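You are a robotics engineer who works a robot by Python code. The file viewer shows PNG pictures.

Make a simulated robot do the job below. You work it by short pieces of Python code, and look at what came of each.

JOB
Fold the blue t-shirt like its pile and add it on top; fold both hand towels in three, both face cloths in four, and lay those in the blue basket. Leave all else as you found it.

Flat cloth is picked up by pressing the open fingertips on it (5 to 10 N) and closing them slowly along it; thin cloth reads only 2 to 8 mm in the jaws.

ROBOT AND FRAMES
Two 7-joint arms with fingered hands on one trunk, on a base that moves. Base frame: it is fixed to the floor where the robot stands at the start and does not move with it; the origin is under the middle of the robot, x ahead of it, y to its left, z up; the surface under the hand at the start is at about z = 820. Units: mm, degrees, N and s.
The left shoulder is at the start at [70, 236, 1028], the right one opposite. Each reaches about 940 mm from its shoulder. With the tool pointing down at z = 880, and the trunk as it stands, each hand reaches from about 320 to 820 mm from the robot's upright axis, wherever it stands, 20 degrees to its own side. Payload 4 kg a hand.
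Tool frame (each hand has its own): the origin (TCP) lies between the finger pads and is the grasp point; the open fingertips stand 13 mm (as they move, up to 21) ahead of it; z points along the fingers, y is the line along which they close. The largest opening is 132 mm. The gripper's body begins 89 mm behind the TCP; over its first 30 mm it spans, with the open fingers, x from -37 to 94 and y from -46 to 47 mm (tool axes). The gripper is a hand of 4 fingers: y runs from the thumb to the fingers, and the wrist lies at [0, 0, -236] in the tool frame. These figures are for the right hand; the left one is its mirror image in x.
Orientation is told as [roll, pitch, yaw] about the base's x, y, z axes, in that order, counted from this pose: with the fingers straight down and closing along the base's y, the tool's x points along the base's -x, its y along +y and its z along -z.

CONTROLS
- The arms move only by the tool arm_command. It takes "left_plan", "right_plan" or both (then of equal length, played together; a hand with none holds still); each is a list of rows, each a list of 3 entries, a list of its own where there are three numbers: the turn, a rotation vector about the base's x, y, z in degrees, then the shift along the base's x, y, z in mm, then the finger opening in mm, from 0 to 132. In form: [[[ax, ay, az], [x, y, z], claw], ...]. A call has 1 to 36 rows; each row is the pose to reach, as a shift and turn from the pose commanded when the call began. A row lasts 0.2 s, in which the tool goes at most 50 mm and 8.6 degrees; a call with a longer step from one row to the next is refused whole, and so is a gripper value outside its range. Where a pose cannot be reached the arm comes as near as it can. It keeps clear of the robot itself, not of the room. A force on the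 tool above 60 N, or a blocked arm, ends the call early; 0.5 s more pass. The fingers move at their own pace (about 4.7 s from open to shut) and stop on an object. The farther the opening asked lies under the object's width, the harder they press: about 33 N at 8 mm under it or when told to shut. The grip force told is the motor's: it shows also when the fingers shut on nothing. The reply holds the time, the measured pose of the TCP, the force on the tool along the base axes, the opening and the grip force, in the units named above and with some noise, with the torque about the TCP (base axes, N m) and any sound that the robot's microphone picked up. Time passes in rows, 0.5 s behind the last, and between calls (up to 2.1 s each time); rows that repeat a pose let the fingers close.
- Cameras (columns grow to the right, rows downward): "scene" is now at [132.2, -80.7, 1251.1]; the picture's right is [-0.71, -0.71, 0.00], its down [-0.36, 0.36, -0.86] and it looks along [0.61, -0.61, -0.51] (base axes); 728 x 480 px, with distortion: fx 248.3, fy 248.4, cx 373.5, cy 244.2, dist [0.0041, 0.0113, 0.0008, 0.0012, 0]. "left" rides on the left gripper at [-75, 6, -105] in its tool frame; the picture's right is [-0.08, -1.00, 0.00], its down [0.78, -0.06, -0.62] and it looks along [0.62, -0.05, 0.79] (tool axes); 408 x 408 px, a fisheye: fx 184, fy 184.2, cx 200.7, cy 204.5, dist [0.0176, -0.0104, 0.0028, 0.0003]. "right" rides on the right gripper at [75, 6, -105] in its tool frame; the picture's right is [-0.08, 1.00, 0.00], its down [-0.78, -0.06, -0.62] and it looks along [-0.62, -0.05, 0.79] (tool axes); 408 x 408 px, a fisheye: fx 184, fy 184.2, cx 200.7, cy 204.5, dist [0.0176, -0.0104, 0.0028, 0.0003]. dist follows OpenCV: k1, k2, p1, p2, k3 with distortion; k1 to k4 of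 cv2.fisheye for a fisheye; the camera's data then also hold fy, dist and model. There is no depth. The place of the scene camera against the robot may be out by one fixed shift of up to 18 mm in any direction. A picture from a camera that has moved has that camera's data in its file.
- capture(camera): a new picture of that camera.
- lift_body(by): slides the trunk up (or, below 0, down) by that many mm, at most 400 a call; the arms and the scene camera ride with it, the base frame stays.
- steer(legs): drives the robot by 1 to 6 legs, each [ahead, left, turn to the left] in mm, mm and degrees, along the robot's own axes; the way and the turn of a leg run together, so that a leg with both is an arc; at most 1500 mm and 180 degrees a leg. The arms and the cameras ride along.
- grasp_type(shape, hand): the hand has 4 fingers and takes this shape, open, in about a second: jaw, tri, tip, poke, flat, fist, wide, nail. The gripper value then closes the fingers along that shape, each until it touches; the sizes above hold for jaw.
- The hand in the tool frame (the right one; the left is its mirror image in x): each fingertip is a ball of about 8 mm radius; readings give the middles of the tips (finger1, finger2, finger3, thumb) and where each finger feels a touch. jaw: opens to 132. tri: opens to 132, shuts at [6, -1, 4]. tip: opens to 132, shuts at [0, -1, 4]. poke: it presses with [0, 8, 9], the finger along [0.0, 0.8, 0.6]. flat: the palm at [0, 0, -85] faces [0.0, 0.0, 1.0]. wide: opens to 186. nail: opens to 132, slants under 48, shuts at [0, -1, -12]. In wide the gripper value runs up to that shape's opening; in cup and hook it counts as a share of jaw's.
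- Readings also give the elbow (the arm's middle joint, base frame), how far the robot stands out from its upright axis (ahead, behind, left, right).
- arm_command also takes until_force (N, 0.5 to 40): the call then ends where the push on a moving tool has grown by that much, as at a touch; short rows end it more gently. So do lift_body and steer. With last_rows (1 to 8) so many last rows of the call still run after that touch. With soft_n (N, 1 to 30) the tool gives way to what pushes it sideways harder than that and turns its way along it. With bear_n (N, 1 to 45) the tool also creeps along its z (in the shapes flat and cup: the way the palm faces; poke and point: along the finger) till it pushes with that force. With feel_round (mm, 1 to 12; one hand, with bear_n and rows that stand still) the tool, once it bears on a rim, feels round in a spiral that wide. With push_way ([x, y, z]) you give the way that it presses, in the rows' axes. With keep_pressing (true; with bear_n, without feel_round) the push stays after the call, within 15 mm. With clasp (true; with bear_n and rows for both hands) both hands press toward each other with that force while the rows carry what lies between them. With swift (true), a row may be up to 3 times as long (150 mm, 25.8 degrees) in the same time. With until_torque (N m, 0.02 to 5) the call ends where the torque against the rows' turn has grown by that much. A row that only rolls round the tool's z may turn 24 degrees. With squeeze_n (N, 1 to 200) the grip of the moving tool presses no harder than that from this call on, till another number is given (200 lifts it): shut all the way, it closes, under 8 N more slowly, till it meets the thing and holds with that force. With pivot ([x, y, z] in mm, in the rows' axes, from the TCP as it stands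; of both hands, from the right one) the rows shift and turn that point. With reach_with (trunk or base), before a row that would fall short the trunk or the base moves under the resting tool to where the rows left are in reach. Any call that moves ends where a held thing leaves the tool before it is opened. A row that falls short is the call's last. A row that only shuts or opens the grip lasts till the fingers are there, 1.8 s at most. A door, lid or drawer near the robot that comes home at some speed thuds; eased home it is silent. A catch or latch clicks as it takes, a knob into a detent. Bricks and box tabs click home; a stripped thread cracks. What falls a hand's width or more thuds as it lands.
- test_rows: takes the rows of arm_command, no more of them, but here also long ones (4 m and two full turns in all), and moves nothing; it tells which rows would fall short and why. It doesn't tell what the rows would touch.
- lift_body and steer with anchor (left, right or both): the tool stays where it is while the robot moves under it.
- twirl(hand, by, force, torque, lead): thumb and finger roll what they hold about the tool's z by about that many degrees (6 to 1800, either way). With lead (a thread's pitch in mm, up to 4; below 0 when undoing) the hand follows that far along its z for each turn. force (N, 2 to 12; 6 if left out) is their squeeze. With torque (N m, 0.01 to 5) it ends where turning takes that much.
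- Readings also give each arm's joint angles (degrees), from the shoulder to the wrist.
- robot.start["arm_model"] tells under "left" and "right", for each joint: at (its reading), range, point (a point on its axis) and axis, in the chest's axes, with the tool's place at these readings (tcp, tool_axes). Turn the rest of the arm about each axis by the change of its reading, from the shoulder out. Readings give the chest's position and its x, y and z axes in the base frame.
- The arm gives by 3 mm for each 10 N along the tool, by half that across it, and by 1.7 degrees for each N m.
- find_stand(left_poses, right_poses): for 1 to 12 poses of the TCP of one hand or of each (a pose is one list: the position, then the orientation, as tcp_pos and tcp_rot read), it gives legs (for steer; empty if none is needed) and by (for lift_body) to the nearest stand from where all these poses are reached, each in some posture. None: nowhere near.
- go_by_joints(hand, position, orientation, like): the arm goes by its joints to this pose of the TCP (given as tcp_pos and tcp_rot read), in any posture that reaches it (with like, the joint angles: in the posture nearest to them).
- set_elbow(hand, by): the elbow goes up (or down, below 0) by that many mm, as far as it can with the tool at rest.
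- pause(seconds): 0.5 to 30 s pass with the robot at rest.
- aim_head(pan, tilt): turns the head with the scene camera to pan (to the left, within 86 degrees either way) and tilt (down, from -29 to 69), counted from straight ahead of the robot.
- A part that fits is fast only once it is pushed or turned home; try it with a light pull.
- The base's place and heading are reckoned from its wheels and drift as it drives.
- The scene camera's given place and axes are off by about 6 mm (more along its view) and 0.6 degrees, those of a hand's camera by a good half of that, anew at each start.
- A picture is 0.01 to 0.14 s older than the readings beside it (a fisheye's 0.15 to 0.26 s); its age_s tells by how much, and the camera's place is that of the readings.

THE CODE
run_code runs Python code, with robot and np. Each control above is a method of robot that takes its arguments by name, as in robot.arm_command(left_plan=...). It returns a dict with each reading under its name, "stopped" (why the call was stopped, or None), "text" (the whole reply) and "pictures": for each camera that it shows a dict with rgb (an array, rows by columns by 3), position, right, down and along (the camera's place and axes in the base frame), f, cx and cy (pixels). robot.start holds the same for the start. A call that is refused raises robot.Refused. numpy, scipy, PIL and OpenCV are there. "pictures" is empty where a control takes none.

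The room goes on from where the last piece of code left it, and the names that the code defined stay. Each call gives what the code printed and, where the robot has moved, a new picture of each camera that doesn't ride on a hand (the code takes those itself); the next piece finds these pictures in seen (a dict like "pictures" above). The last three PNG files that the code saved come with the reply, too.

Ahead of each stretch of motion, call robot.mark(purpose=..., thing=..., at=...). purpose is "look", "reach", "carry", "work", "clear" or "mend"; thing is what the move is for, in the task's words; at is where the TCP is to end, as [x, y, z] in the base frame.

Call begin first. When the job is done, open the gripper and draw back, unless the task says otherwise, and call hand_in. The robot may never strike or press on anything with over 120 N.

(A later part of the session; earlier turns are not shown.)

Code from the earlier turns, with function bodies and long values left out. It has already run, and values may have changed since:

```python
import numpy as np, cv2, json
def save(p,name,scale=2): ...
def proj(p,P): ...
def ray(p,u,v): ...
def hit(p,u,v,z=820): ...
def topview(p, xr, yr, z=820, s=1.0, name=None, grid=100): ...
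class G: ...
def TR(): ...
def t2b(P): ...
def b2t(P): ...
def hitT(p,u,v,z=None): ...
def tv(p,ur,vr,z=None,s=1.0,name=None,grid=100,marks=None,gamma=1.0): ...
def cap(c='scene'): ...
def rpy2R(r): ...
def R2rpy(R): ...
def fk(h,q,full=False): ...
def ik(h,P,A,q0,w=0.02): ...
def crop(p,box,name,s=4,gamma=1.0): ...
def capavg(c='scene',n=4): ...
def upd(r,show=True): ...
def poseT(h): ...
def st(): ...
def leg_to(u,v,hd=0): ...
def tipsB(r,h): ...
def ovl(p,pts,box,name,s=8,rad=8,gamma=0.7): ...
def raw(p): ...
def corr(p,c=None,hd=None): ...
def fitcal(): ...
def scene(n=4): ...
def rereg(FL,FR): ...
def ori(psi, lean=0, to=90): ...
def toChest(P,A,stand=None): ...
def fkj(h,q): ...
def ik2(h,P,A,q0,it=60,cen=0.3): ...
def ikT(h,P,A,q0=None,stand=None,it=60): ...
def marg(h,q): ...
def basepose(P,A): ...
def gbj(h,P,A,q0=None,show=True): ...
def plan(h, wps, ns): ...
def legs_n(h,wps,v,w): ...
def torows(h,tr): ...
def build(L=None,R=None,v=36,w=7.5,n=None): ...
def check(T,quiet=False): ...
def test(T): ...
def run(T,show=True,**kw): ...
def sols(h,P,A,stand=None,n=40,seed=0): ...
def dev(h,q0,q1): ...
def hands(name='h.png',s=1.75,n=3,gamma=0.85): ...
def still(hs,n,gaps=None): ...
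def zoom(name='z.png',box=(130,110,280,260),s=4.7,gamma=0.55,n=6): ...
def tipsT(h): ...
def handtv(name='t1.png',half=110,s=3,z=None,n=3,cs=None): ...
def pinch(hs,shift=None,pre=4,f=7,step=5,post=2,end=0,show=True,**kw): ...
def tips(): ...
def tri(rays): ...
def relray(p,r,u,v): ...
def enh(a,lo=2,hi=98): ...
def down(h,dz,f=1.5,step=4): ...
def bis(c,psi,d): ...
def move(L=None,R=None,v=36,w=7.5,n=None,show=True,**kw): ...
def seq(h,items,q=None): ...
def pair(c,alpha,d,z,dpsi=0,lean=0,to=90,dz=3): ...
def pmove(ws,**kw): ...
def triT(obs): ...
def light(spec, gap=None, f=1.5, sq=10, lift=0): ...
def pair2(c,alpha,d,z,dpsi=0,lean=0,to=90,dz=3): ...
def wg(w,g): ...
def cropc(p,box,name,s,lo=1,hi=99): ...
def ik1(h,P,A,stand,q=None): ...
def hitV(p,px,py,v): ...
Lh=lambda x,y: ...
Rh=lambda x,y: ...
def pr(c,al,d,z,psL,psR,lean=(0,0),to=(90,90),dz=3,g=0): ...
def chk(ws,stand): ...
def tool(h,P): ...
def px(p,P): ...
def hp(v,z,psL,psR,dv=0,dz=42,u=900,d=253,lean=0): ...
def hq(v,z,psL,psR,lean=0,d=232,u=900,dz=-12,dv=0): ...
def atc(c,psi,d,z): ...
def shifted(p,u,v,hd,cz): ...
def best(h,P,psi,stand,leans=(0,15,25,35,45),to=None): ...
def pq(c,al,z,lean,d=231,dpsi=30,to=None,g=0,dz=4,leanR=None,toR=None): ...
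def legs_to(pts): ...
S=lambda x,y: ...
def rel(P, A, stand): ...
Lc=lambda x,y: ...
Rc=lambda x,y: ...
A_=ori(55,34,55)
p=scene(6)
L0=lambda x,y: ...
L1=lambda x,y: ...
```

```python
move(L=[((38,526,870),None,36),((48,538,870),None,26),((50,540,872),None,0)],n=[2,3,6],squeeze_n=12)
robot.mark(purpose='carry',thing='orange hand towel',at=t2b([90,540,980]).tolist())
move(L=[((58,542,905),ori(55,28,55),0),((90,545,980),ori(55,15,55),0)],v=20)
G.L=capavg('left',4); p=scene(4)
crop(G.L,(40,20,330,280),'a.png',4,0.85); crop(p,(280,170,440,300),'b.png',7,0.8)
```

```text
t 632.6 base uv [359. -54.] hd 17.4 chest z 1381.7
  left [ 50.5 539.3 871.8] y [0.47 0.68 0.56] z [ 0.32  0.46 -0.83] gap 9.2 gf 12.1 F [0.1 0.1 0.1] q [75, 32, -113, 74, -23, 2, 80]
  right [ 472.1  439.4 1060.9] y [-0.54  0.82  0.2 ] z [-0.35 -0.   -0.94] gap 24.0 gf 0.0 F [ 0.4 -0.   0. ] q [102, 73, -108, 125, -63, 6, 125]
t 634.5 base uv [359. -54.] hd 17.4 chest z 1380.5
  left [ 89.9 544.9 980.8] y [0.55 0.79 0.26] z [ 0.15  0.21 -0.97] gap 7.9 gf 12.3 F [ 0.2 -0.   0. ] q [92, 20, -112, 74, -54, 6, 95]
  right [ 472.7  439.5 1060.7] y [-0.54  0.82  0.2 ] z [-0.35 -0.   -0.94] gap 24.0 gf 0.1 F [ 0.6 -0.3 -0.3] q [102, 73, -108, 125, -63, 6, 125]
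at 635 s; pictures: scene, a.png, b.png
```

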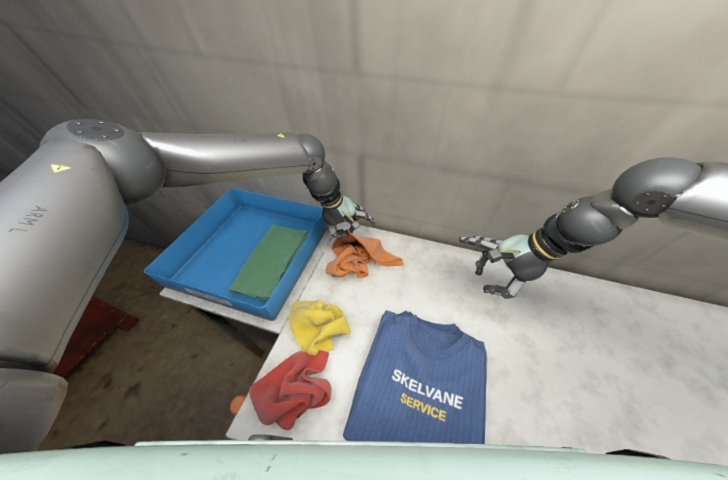

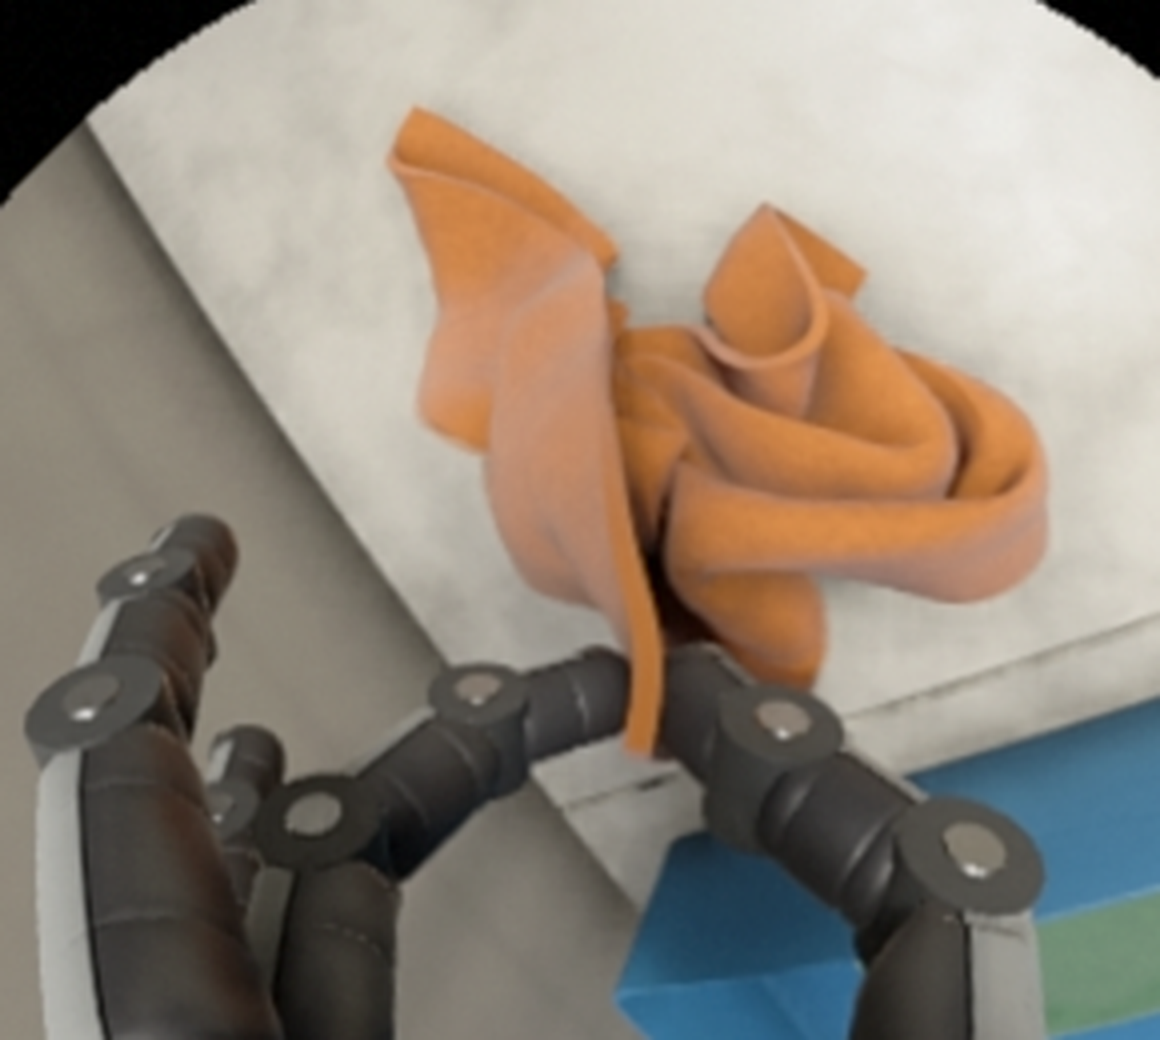

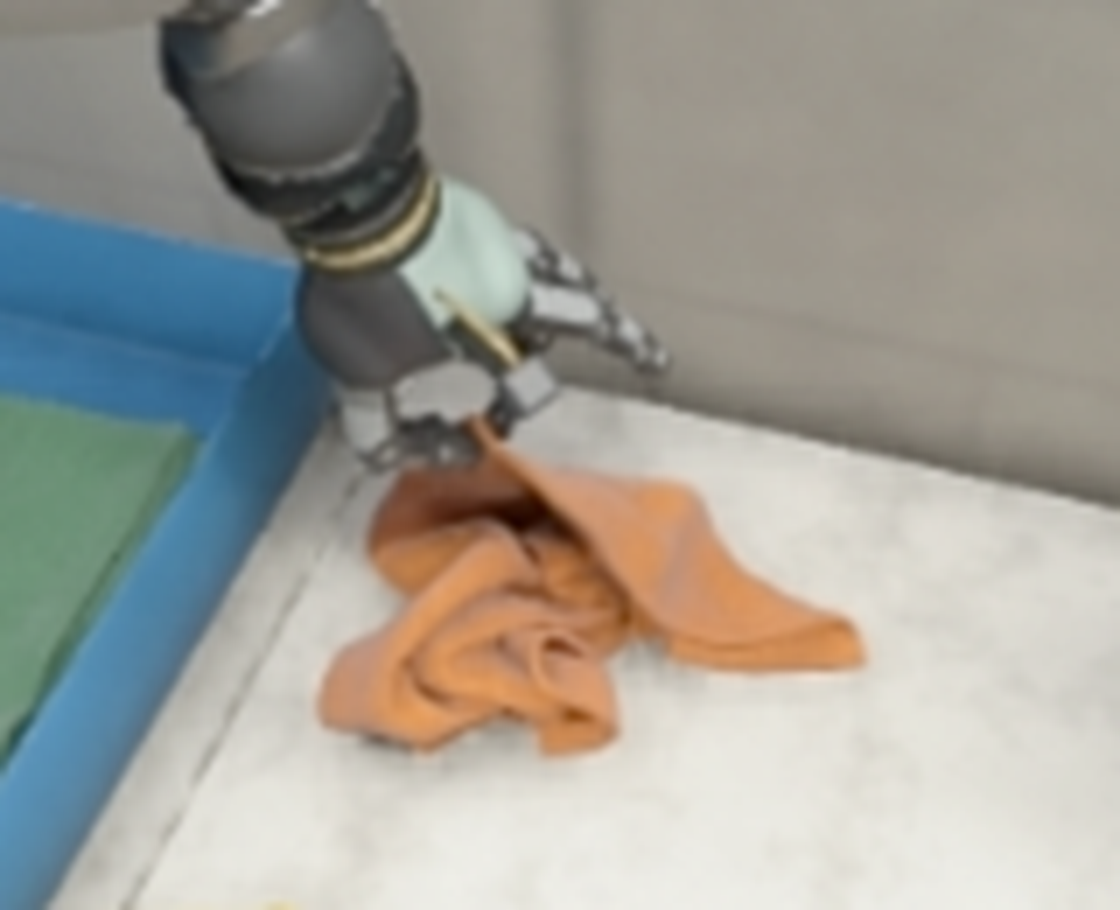

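```python
stand=(810,-115,0)
robot.mark(purpose='carry',thing='orange hand towel',at=t2b([715,520,1350]).tolist())
wl=rel((715,525,1350),ori(45,6,80),stand); wr=rel((930,500,1105),ori(100,57,190),stand); print(wl[0].round(),wr[0].round())
move(L=[((95,540,1150),ori(58,10,70),0),(*wl,0)],R=[((400,500,1085),ori(120,40,195),24),(*wr,24)],v=30,show=False)
upd(robot.steer(legs=[leg_to(*stand)]))
for i in range(4): capavg('scene',4)
p=scene(8); G.L=capavg('left',6); G.R=capavg('right',6)
cropc(p,(270,100,400,300),'a.png',5.5,1,70); crop(G.L,(90,20,290,250),'b.png',4.5,0.8); crop(G.R,(80,0,340,260),'c.png',4,0.8)
```

```text
[  77.  528. 1350.] [ 290.  569. 1105.]
t 642.0 base uv [ 805. -120.] hd 0.4 chest z 1382.0
  left [ 703.2  526.4 1347.3] y [0.71 0.7  0.09] z [ 0.02  0.1  -0.99] gap 7.7 gf 11.9 F [ 0.1 -0.2 -0.4] q [136, 2, -132, 62, -75, 54, 96]
  right [ 918.3  502.5 1104.9] y [-0.18  0.98 -0.  ] z [-0.82 -0.15 -0.54] gap 24.0 gf 0.1 F [ 0.3 -0.3  0. ] q [88, 40, -103, 69, -47, 56, 126]
at 645 s; pictures: scene, a.png, b.png, c.png
```

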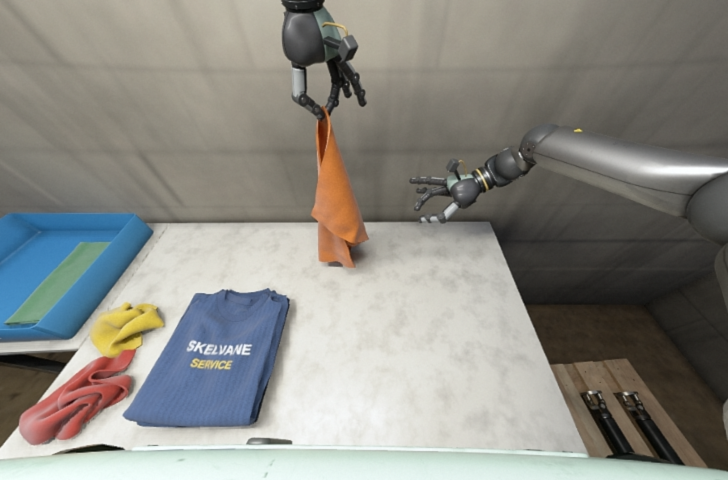

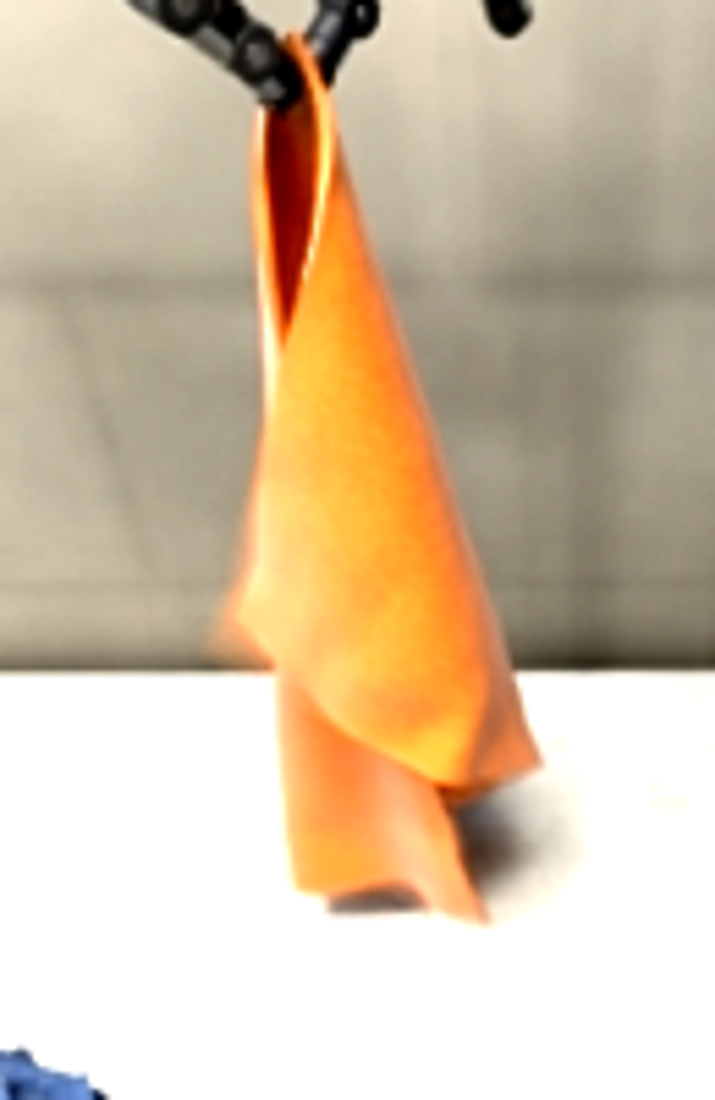

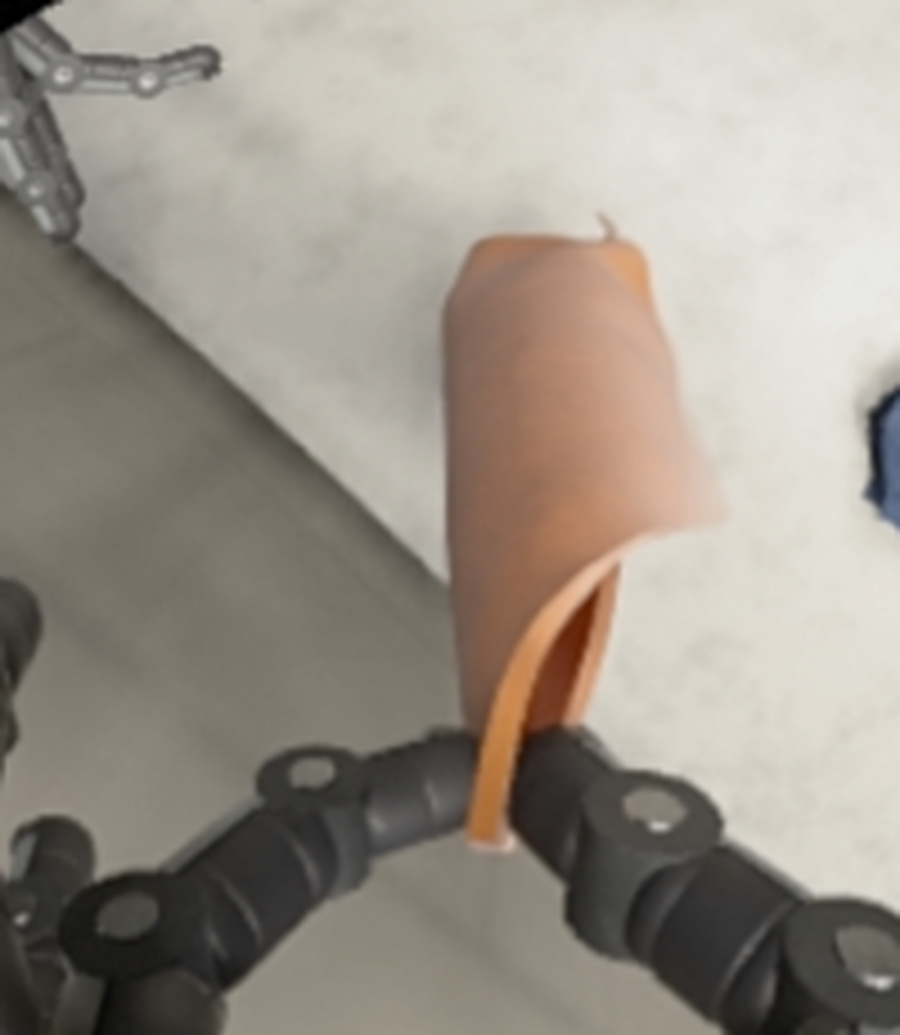

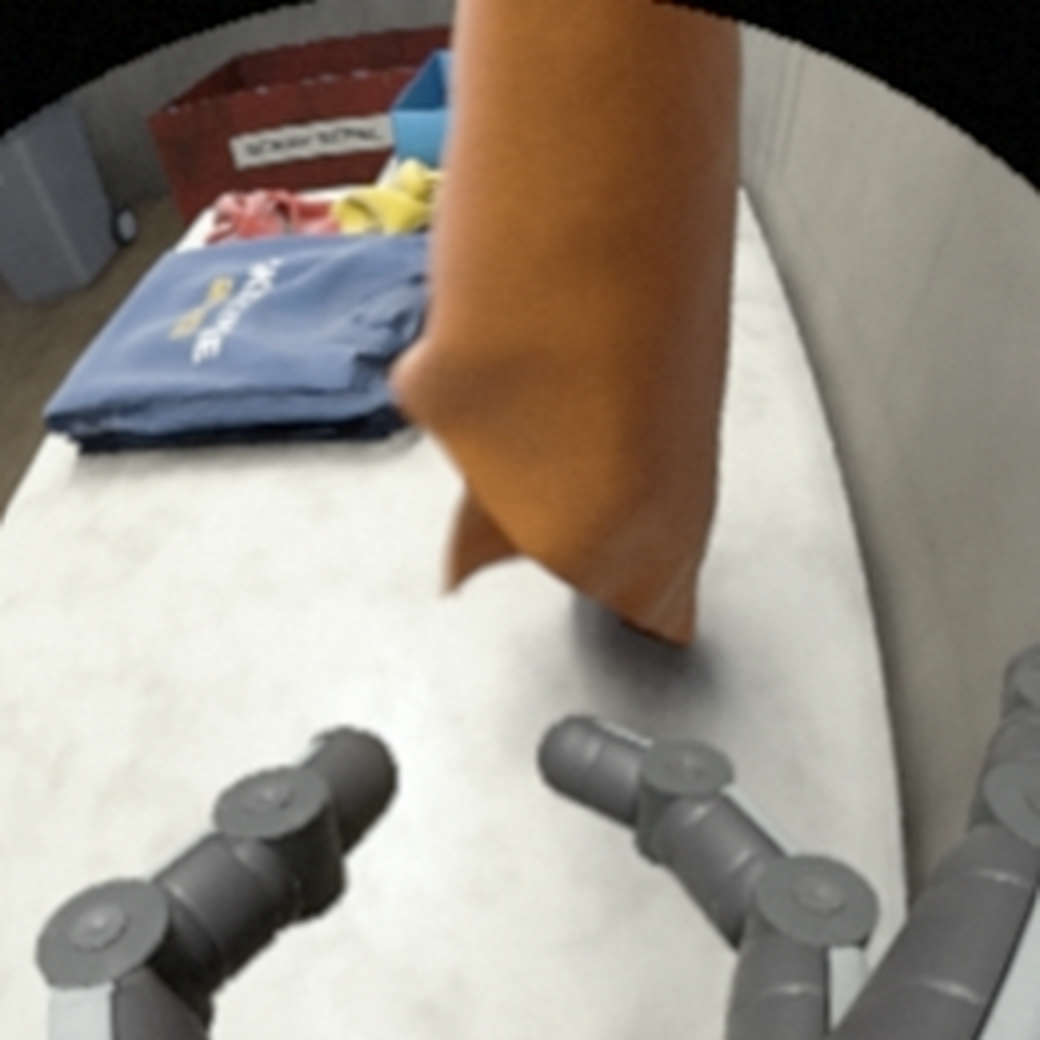

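```python
for i in range(8): capavg('scene',4)
p=scene(8); G.L=capavg('left',6); G.R=capavg('right',6)
cropc(p,(295,170,385,280),'a.png',9,1,70); crop(G.L,(170,55,270,165),'b.png',8,0.8); crop(G.R,(160,50,280,180),'c.png',7,0.8); st()
```

```text
t 642.0 base uv [ 805. -120.] hd 0.4 chest z 1382.0
  left [ 703.2  526.4 1347.3] y [0.71 0.7  0.09] z [ 0.02  0.1  -0.99] gap 7.7 gf 11.9 F [ 0.1 -0.2 -0.4] q [136, 2, -132, 62, -75, 54, 96]
  right [ 918.3  502.5 1104.9] y [-0.18  0.98 -0.  ] z [-0.82 -0.15 -0.54] gap 24.0 gf 0.1 F [ 0.3 -0.3  0. ] q [88, 40, -103, 69, -47, 56, 126]
at 651 s; pictures: a.png, b.png, c.png
```

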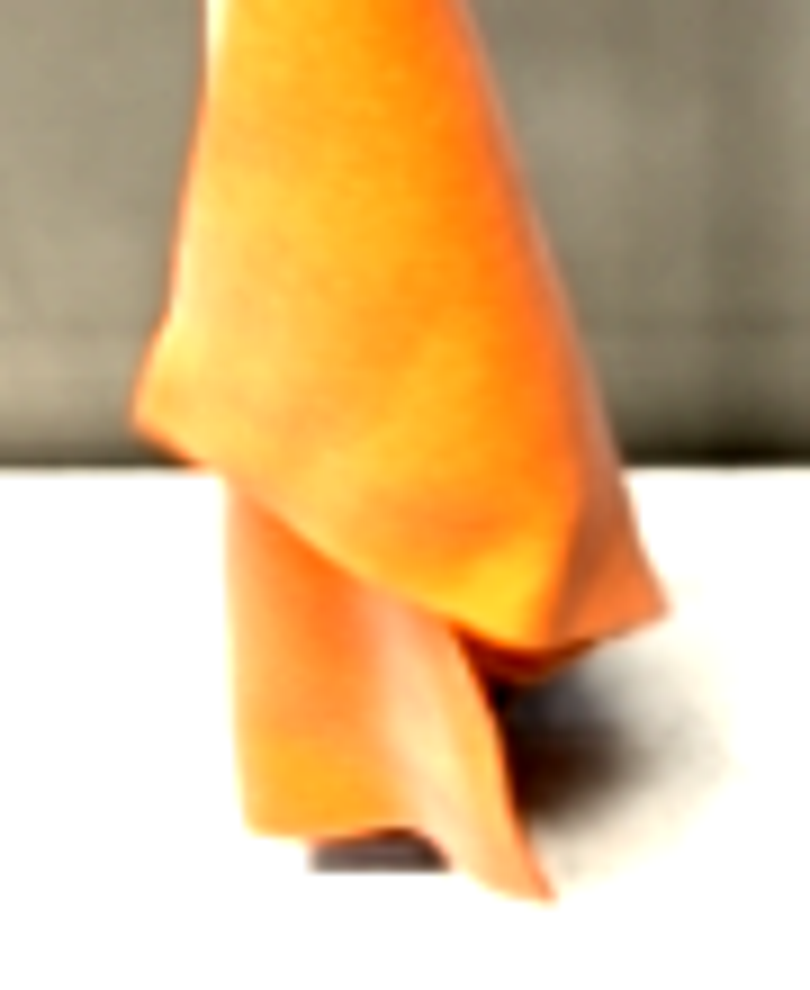

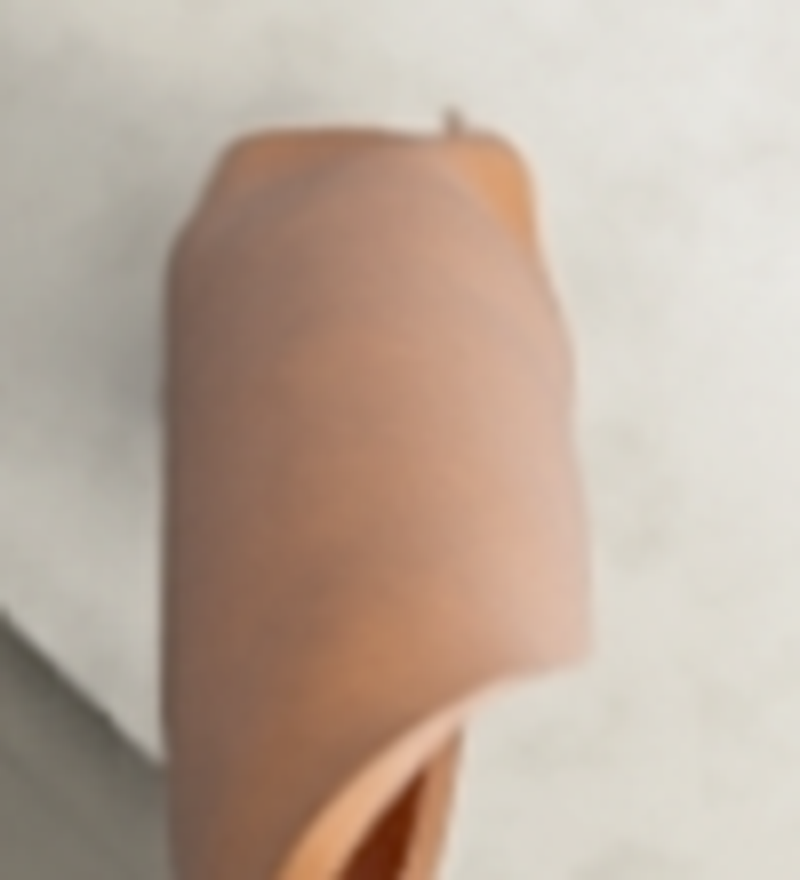

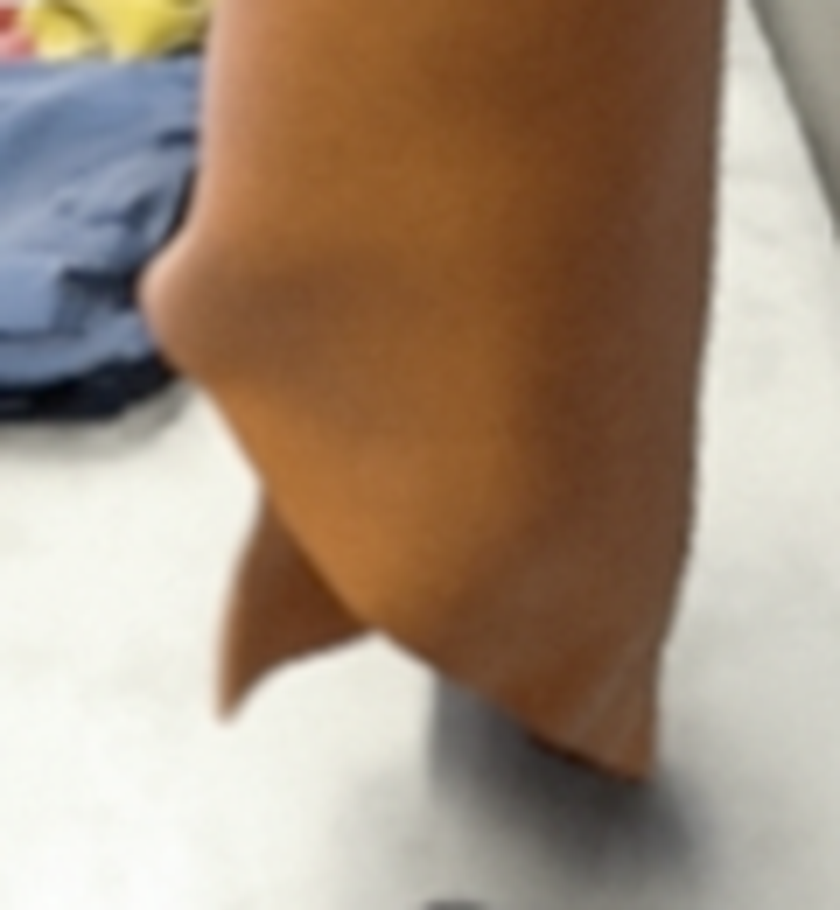

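```python
S=lambda x,y:(p,295+x/9,170+y/9); Lc=lambda x,y:(G.L,170+x/8,55+y/8); Rc=lambda x,y:(G.R,160+x/7,50+y/7)
print('Q',triT([S(130,420),Lc(592,660)]))
print('lobe1',triT([S(535,648),Lc(505,140),Rc(360,620)]),'lobe2',triT([S(670,612),Rc(652,778)]))
print('bulge',triT([Lc(572,370),Rc(145,300)]),triT([S(300,535),Rc(165,350)]))
print('C',triT([S(553,903),Rc(225,720)]))
stand=(805,-120,0.4,1382)
for az in (70,90,110,130):
    for ps in (az-90,az+90):
        e,m,q=ik1('right',[830,470,1080],ori(ps,57,az),stand); print(az,ps,round(e),round(m),q.round().astype(int).tolist())
for ps in (90,110,120):
    e,m,q=ik1('left',[830,540,1350],ori(ps,6,80),stand); print('L',ps,round(e),round(m),q.round().astype(int).tolist())
```

```text
Q (array([ 627.,  509., 1076.]), [2.5, 2.5])
lobe1 (array([752., 472., 988.]), [15.5, 31.6, 24.5]) lobe2 (array([786., 561., 937.]), [10.9, 10.9])
bulge (array([ 688.,  449., 1023.]), [21.6, 21.6]) (array([ 704.,  456., 1047.]), [31.7, 31.7])
C (array([752., 445., 906.]), [2.2, 2.2])
70 -20 0 6 [70, 15, -107, 105, 47, -109, 159]
70 160 0 3 [111, -18, -134, 100, -81, -27, 143]
90 0 0 27 [57, 28, -94, 116, 40, -88, 144]
90 180 0 11 [107, 0, -129, 113, -73, -51, 120]
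110 20 0 23 [20, 26, -42, 121, -11, -66, 137]
110 200 0 23 [89, 35, -114, 121, -24, -59, 34]
130 40 0 16 [27, 35, -36, 117, -44, -41, 156]
130 220 0 25 [84, 47, -110, 119, -10, -33, 3]
L 90 8 1 [128, -22, -146, 33, -76, 72, 140]
L 110 8 1 [128, -22, -146, 33, -76, 72, 160]
L 120 8 1 [128, -22, -146, 33, -76, 72, 170]
at 651 s; pictures: none, as the robot has not moved
```

```python
qR=np.array([100,20,-115,100,-65,10,130.])
for c in ((760,500),(800,480),(840,450),(800,420)):
    for psm in range(130,60,-5):
        e,m,q=ik1('left',[*c,1350],ori(psm,8,70),stand)
        if e<1.5 and m>3: break
    rot=psm-45; a=np.radians(192+rot); Q=np.array([c[0]+78*np.cos(a),c[1]+78*np.sin(a),1095]); inw=-35+rot
    out=[]
    for az in (inw,inw+15,inw+30):
        for lean in (35,50):
            e,m,q=ik1('right',Q,ori(az+90,lean,az),stand,qR); out.append((az,lean,round(e),round(m),int(q[6])))
    print(c,'psi',psm,Q.round(),out)
```

```text
(760, 500) psi 110 [ 742.  424. 1095.] [(30, 35, 21, 1, 149), (30, 50, 51, 1, 153), (45, 35, 7, 1, 140), (45, 50, 35, 1, 146), (60, 35, 0, 2, 134), (60, 50, 17, 1, 141)]
(800, 480) psi 105 [ 776.  406. 1095.] [(25, 35, 13, 1, 155), (25, 50, 45, 1, 159), (40, 35, 1, 1, 147), (40, 50, 31, 1, 153), (55, 35, 0, 4, 143), (55, 50, 16, 1, 149)]
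(840, 450) psi 95 [ 803.  381. 1095.] [(15, 35, 9, 1, 164), (15, 50, 43, 1, 168), (30, 35, 0, 1, 158), (30, 50, 32, 1, 162), (45, 35, 0, 4, 153), (45, 50, 20, 1, 158)]
(800, 420) psi 90 [ 758.  355. 1095.] [(10, 35, 25, 1, 171), (10, 50, 60, 1, 171), (25, 35, 18, 1, 163), (25, 50, 51, 1, 167), (40, 35, 8, 1, 156), (40, 50, 41, 1, 160)]
at 651 s; pictures: none, as the robot has not moved
```

```python
robot.mark(purpose='reach',thing='orange hand towel',at=t2b([760,345,1050]).tolist())
L=[((745,510,1350),ori(72,7,75),0),((795,485,1340),ori(102,8,70),0),((800,482,1295),ori(104,8,70),0)]
R=[((930,390,1100),ori(115,35,170),24),((850,330,1080),ori(122,18,90),24),((765,345,1055),ori(122,25,32),24)]
for h,W in (('left',L),('right',R)): seq(h,[(stand,np.array(w[0],float),w[1]) for w in W])
move(L=L,R=R,v=26)
for i in range(8): capavg('scene',4)
p=scene(8); G.L=capavg('left',6); G.R=capavg('right',6)
crop(p,(280,120,480,340),'a.png',4.5,0.8); hands()
```

```text
left (805, -120, 0.4, 1382) [ 745.  510. 1350.] err 0 0 m 13 [137, -1, -134, 64, -68, 56, 132]
   left (805, -120, 0.4, 1382) [ 795.  485. 1340.] err 0 0 m 7 [134, -1, -121, 66, -75, 47, 165]
   left (805, -120, 0.4, 1382) [ 800.  482. 1295.] err 0 0 m 2 [128, 2, -114, 71, -77, 37, 170]
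   right (805, -120, 0.4, 1382) [ 930.  390. 1100.] err 0 0 m 30 [96, 58, -102, 114, -49, 13, 126]
   right (805, -120, 0.4, 1382) [ 850.  330. 1080.] err 0 0 m 6 [114, 14, -116, 125, -66, -9, 166]
   right (805, -120, 0.4, 1382) [ 765.  345. 1055.] err 0 0 m 3 [113, -20, -121, 90, -76, 15, 162]
t 655.4 base uv [ 805. -120.] hd 0.5 chest z 1381.0
  left [ 801.1  481.3 1296.4] y [-0.24  0.96  0.11] z [ 0.05  0.13 -0.99] gap 7.5 gf 11.8 F [ 0.3 -0.2 -0.5] q [129, 3, -114, 73, -76, 38, 173]
  right [ 765.7  344.7 1055.7] y [-0.53  0.85  0.  ] z [ 0.36  0.22 -0.91] gap 24.0 gf 0.1 F [ 0.3 -0.4 -0.1] q [113, -19, -120, 93, -76, 14, 164]
at 657 s; pictures: scene, a.png, h.png
```

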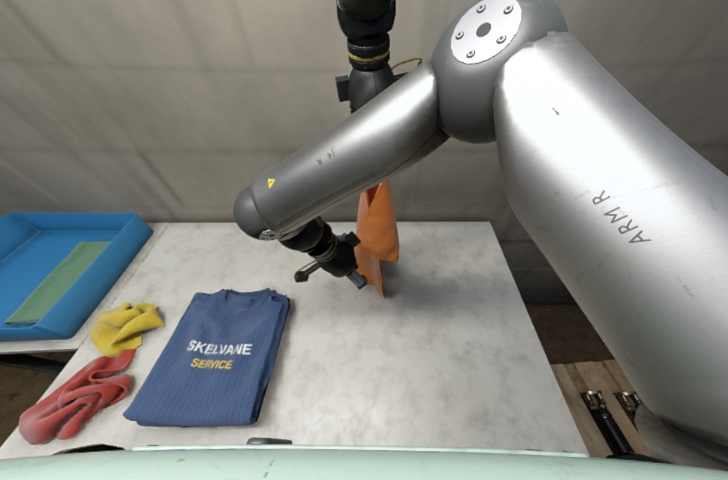

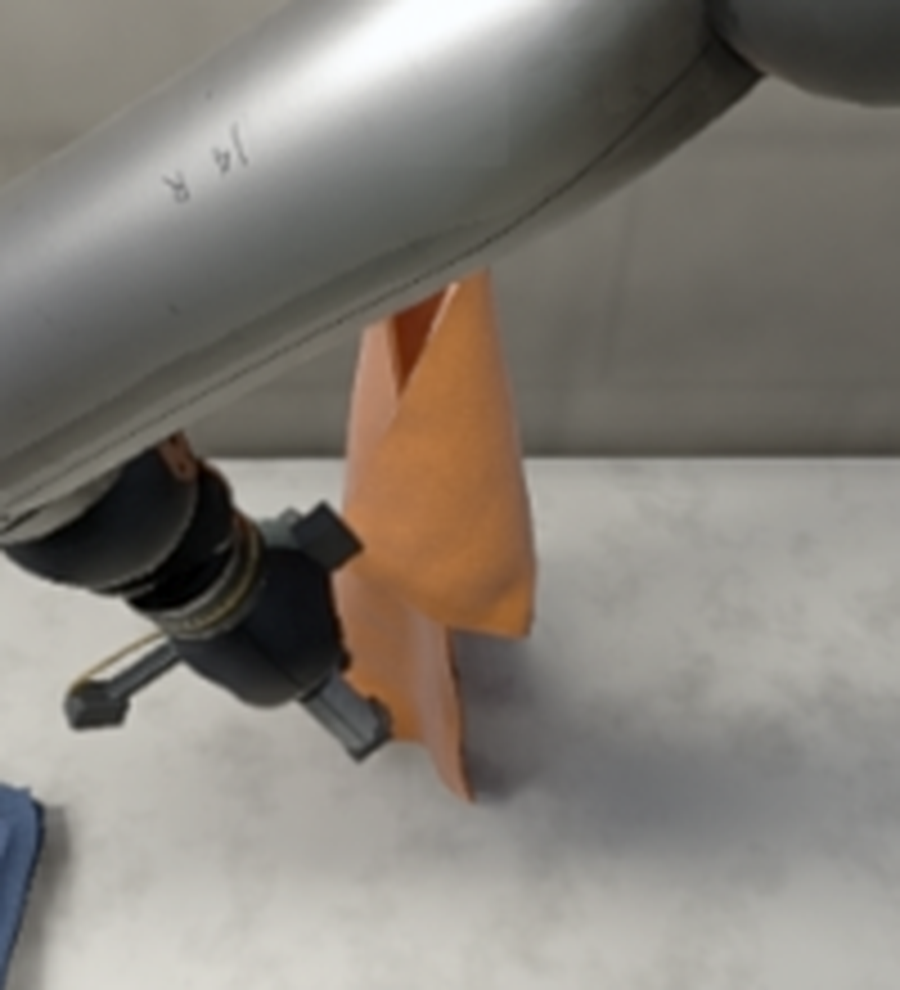

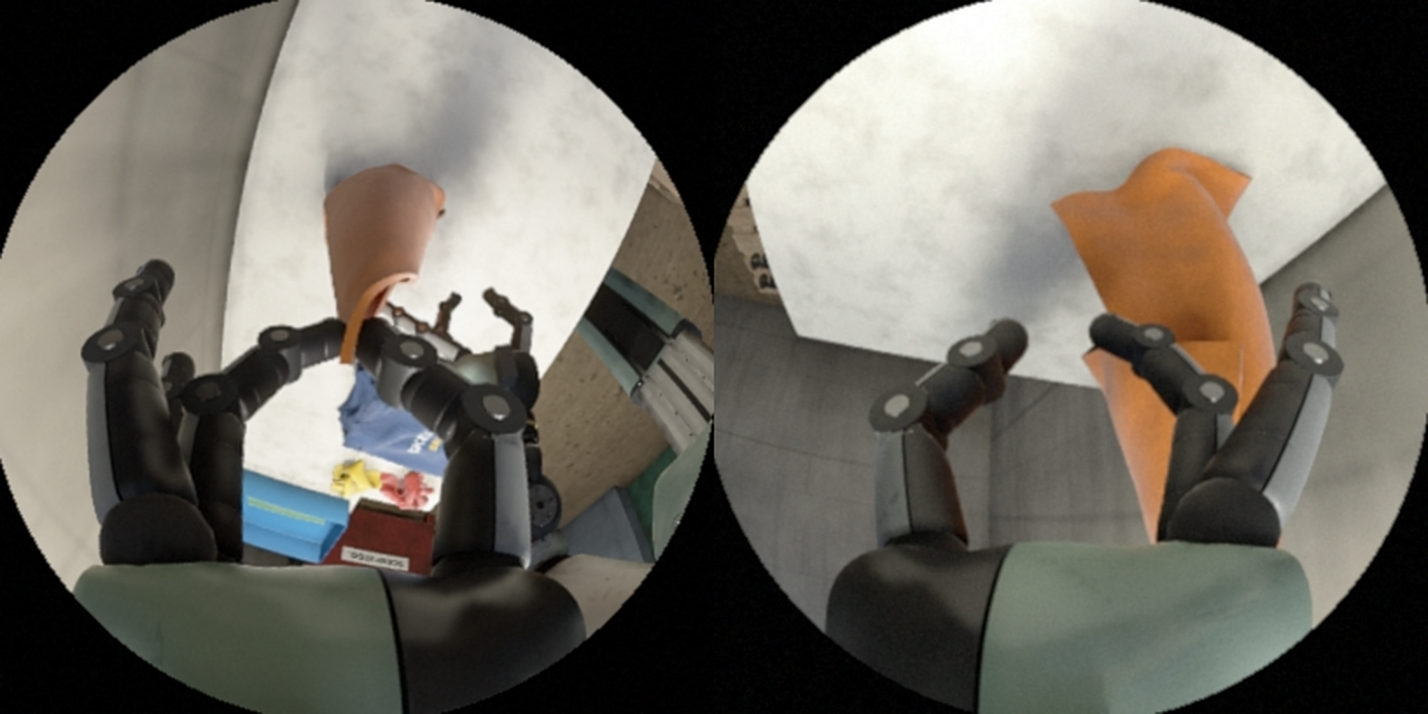

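```python
G.L=capavg('left',10); G.R=capavg('right',10)
crop(G.L,(170,80,300,220),'a.png',7,0.8); crop(G.R,(180,70,350,310),'b.png',4.5,0.8)
```

```text
at 657 s; pictures: a.png, b.png
```

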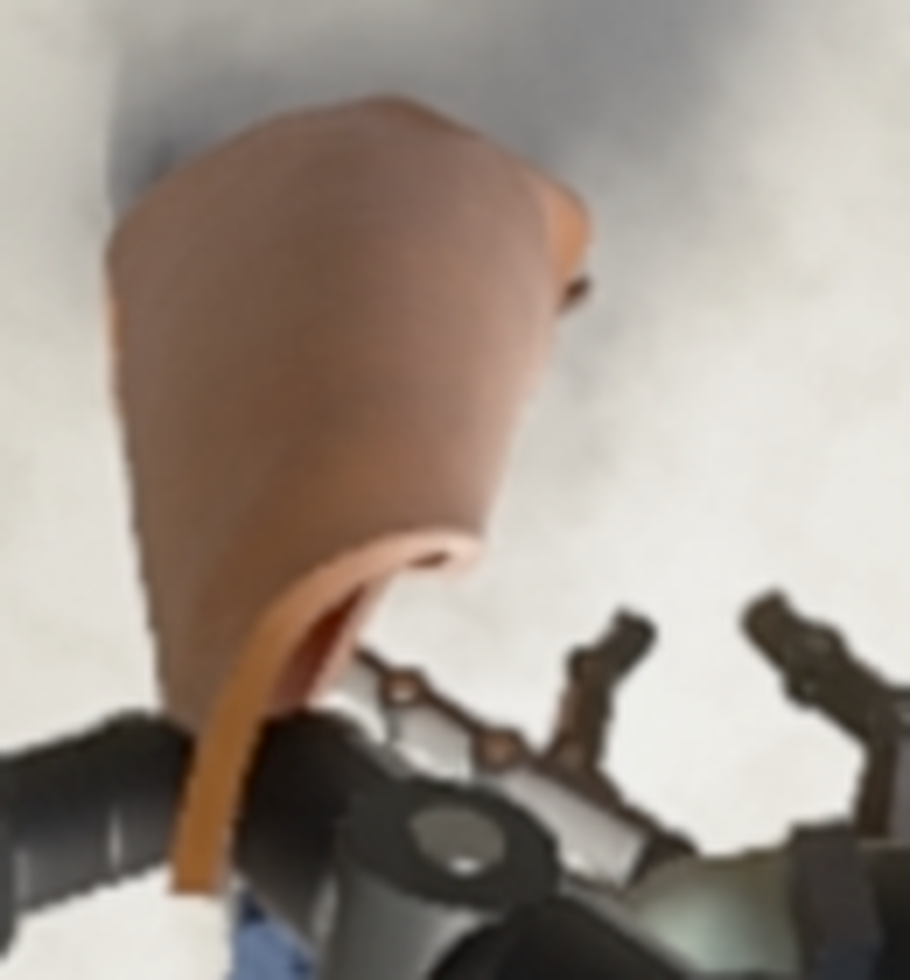

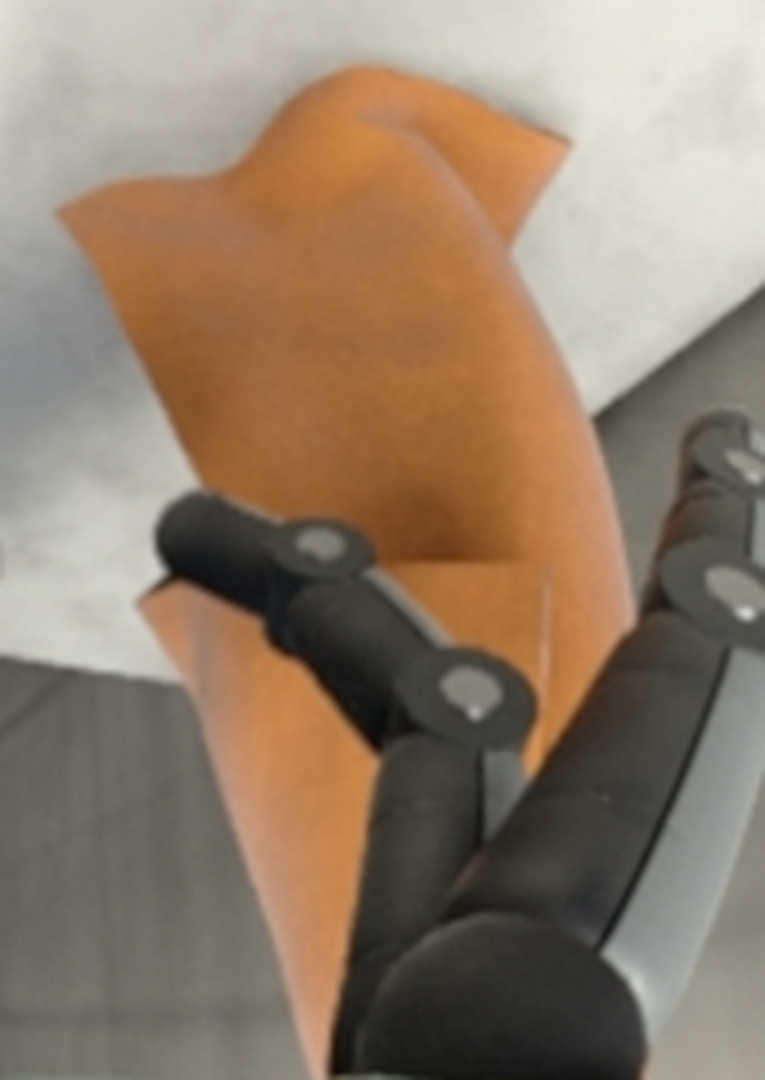

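```python
Lc=lambda x,y:(G.L,170+x/7,80+y/7); Rc=lambda x,y:(G.R,180+x/4.5,70+y/4.5); S=lambda x,y:(p,280+x/4.5,120+y/4.5)
for a in ((450,565),(480,548),(410,565)): print('Q',a,triT([Lc(*a),Rc(548,565)]))
print('lobe',triT([S(530,637),Rc(138,600)]),triT([Lc(585,235),Rc(138,600)]))
print('C',triT([S(475,803),Rc(58,213)]),'B',hitT(*Rc(572,145),826).round())
print('edge/inner crossing',triT([S(397,402),Lc(400,565)]))
print(tipsT('right').round()); print(b2t(G.R['position']).round())
cropc(p,(340,170,410,300),'a.png',8,1,70)
```

```text
Q (450, 565) (array([ 749.,  428., 1046.]), [12.1, 12.1])
Q (480, 548) (array([ 753.,  424., 1046.]), [17.1, 17.1])
Q (410, 565) (array([ 748.,  436., 1043.]), [7.4, 7.4])
lobe (array([872., 418., 995.]), [1.7, 1.7]) (array([ 863.,  415., 1001.]), [1.0, 1.0])
C (array([844., 378., 847.]), [0.9, 0.9]) B [707. 554. 826.]
edge/inner crossing (array([ 790.,  452., 1158.]), [0.8, 0.8])
[[ 690.  417. 1057.]
 [ 757.  362. 1051.]
 [ 724.  440. 1077.]
 [ 779.  326. 1052.]]
[ 668.  290. 1120.]
at 657 s; pictures: a.png
```

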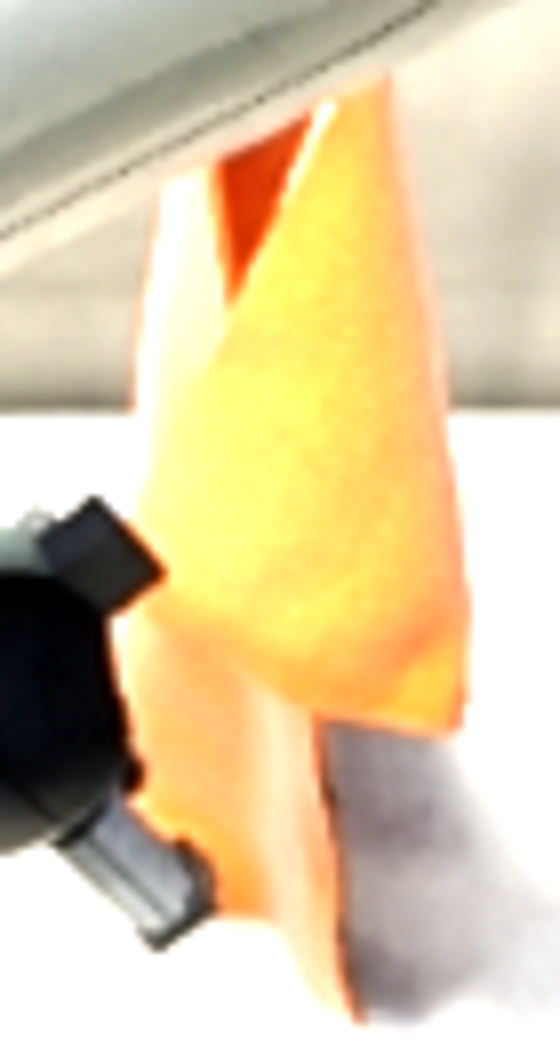

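```python
robot.mark(purpose='mend',thing='orange hand towel',at=t2b([800,482,1400]).tolist())
upd(robot.lift_body(by=70),False)
move(L=[((795,488,1402),ori(104,8,70),0)],v=14)
for i in range(10): capavg('scene',4)
p=scene(6); crop(p,(280,120,480,340),'a.png',4.5,0.8); hands()
```

```text
t 660.0 base uv [ 805. -120.] hd 0.4 chest z 1452.2
  left [ 796.4  487.3 1403.1] y [-0.24  0.96  0.11] z [ 0.04  0.13 -0.99] gap 7.5 gf 11.8 F [ 0.2  0.1 -0.7] q [134, 0, -119, 68, -75, 45, 169]
  right [ 765.5  344.9 1125. ] y [-0.53  0.85  0.  ] z [ 0.36  0.22 -0.91] gap 24.0 gf 0.0 F [ 0.2 -0.2 -0.2] q [113, -19, -121, 93, -76, 14, 164]
at 662 s; pictures: scene, a.png, h.png
```

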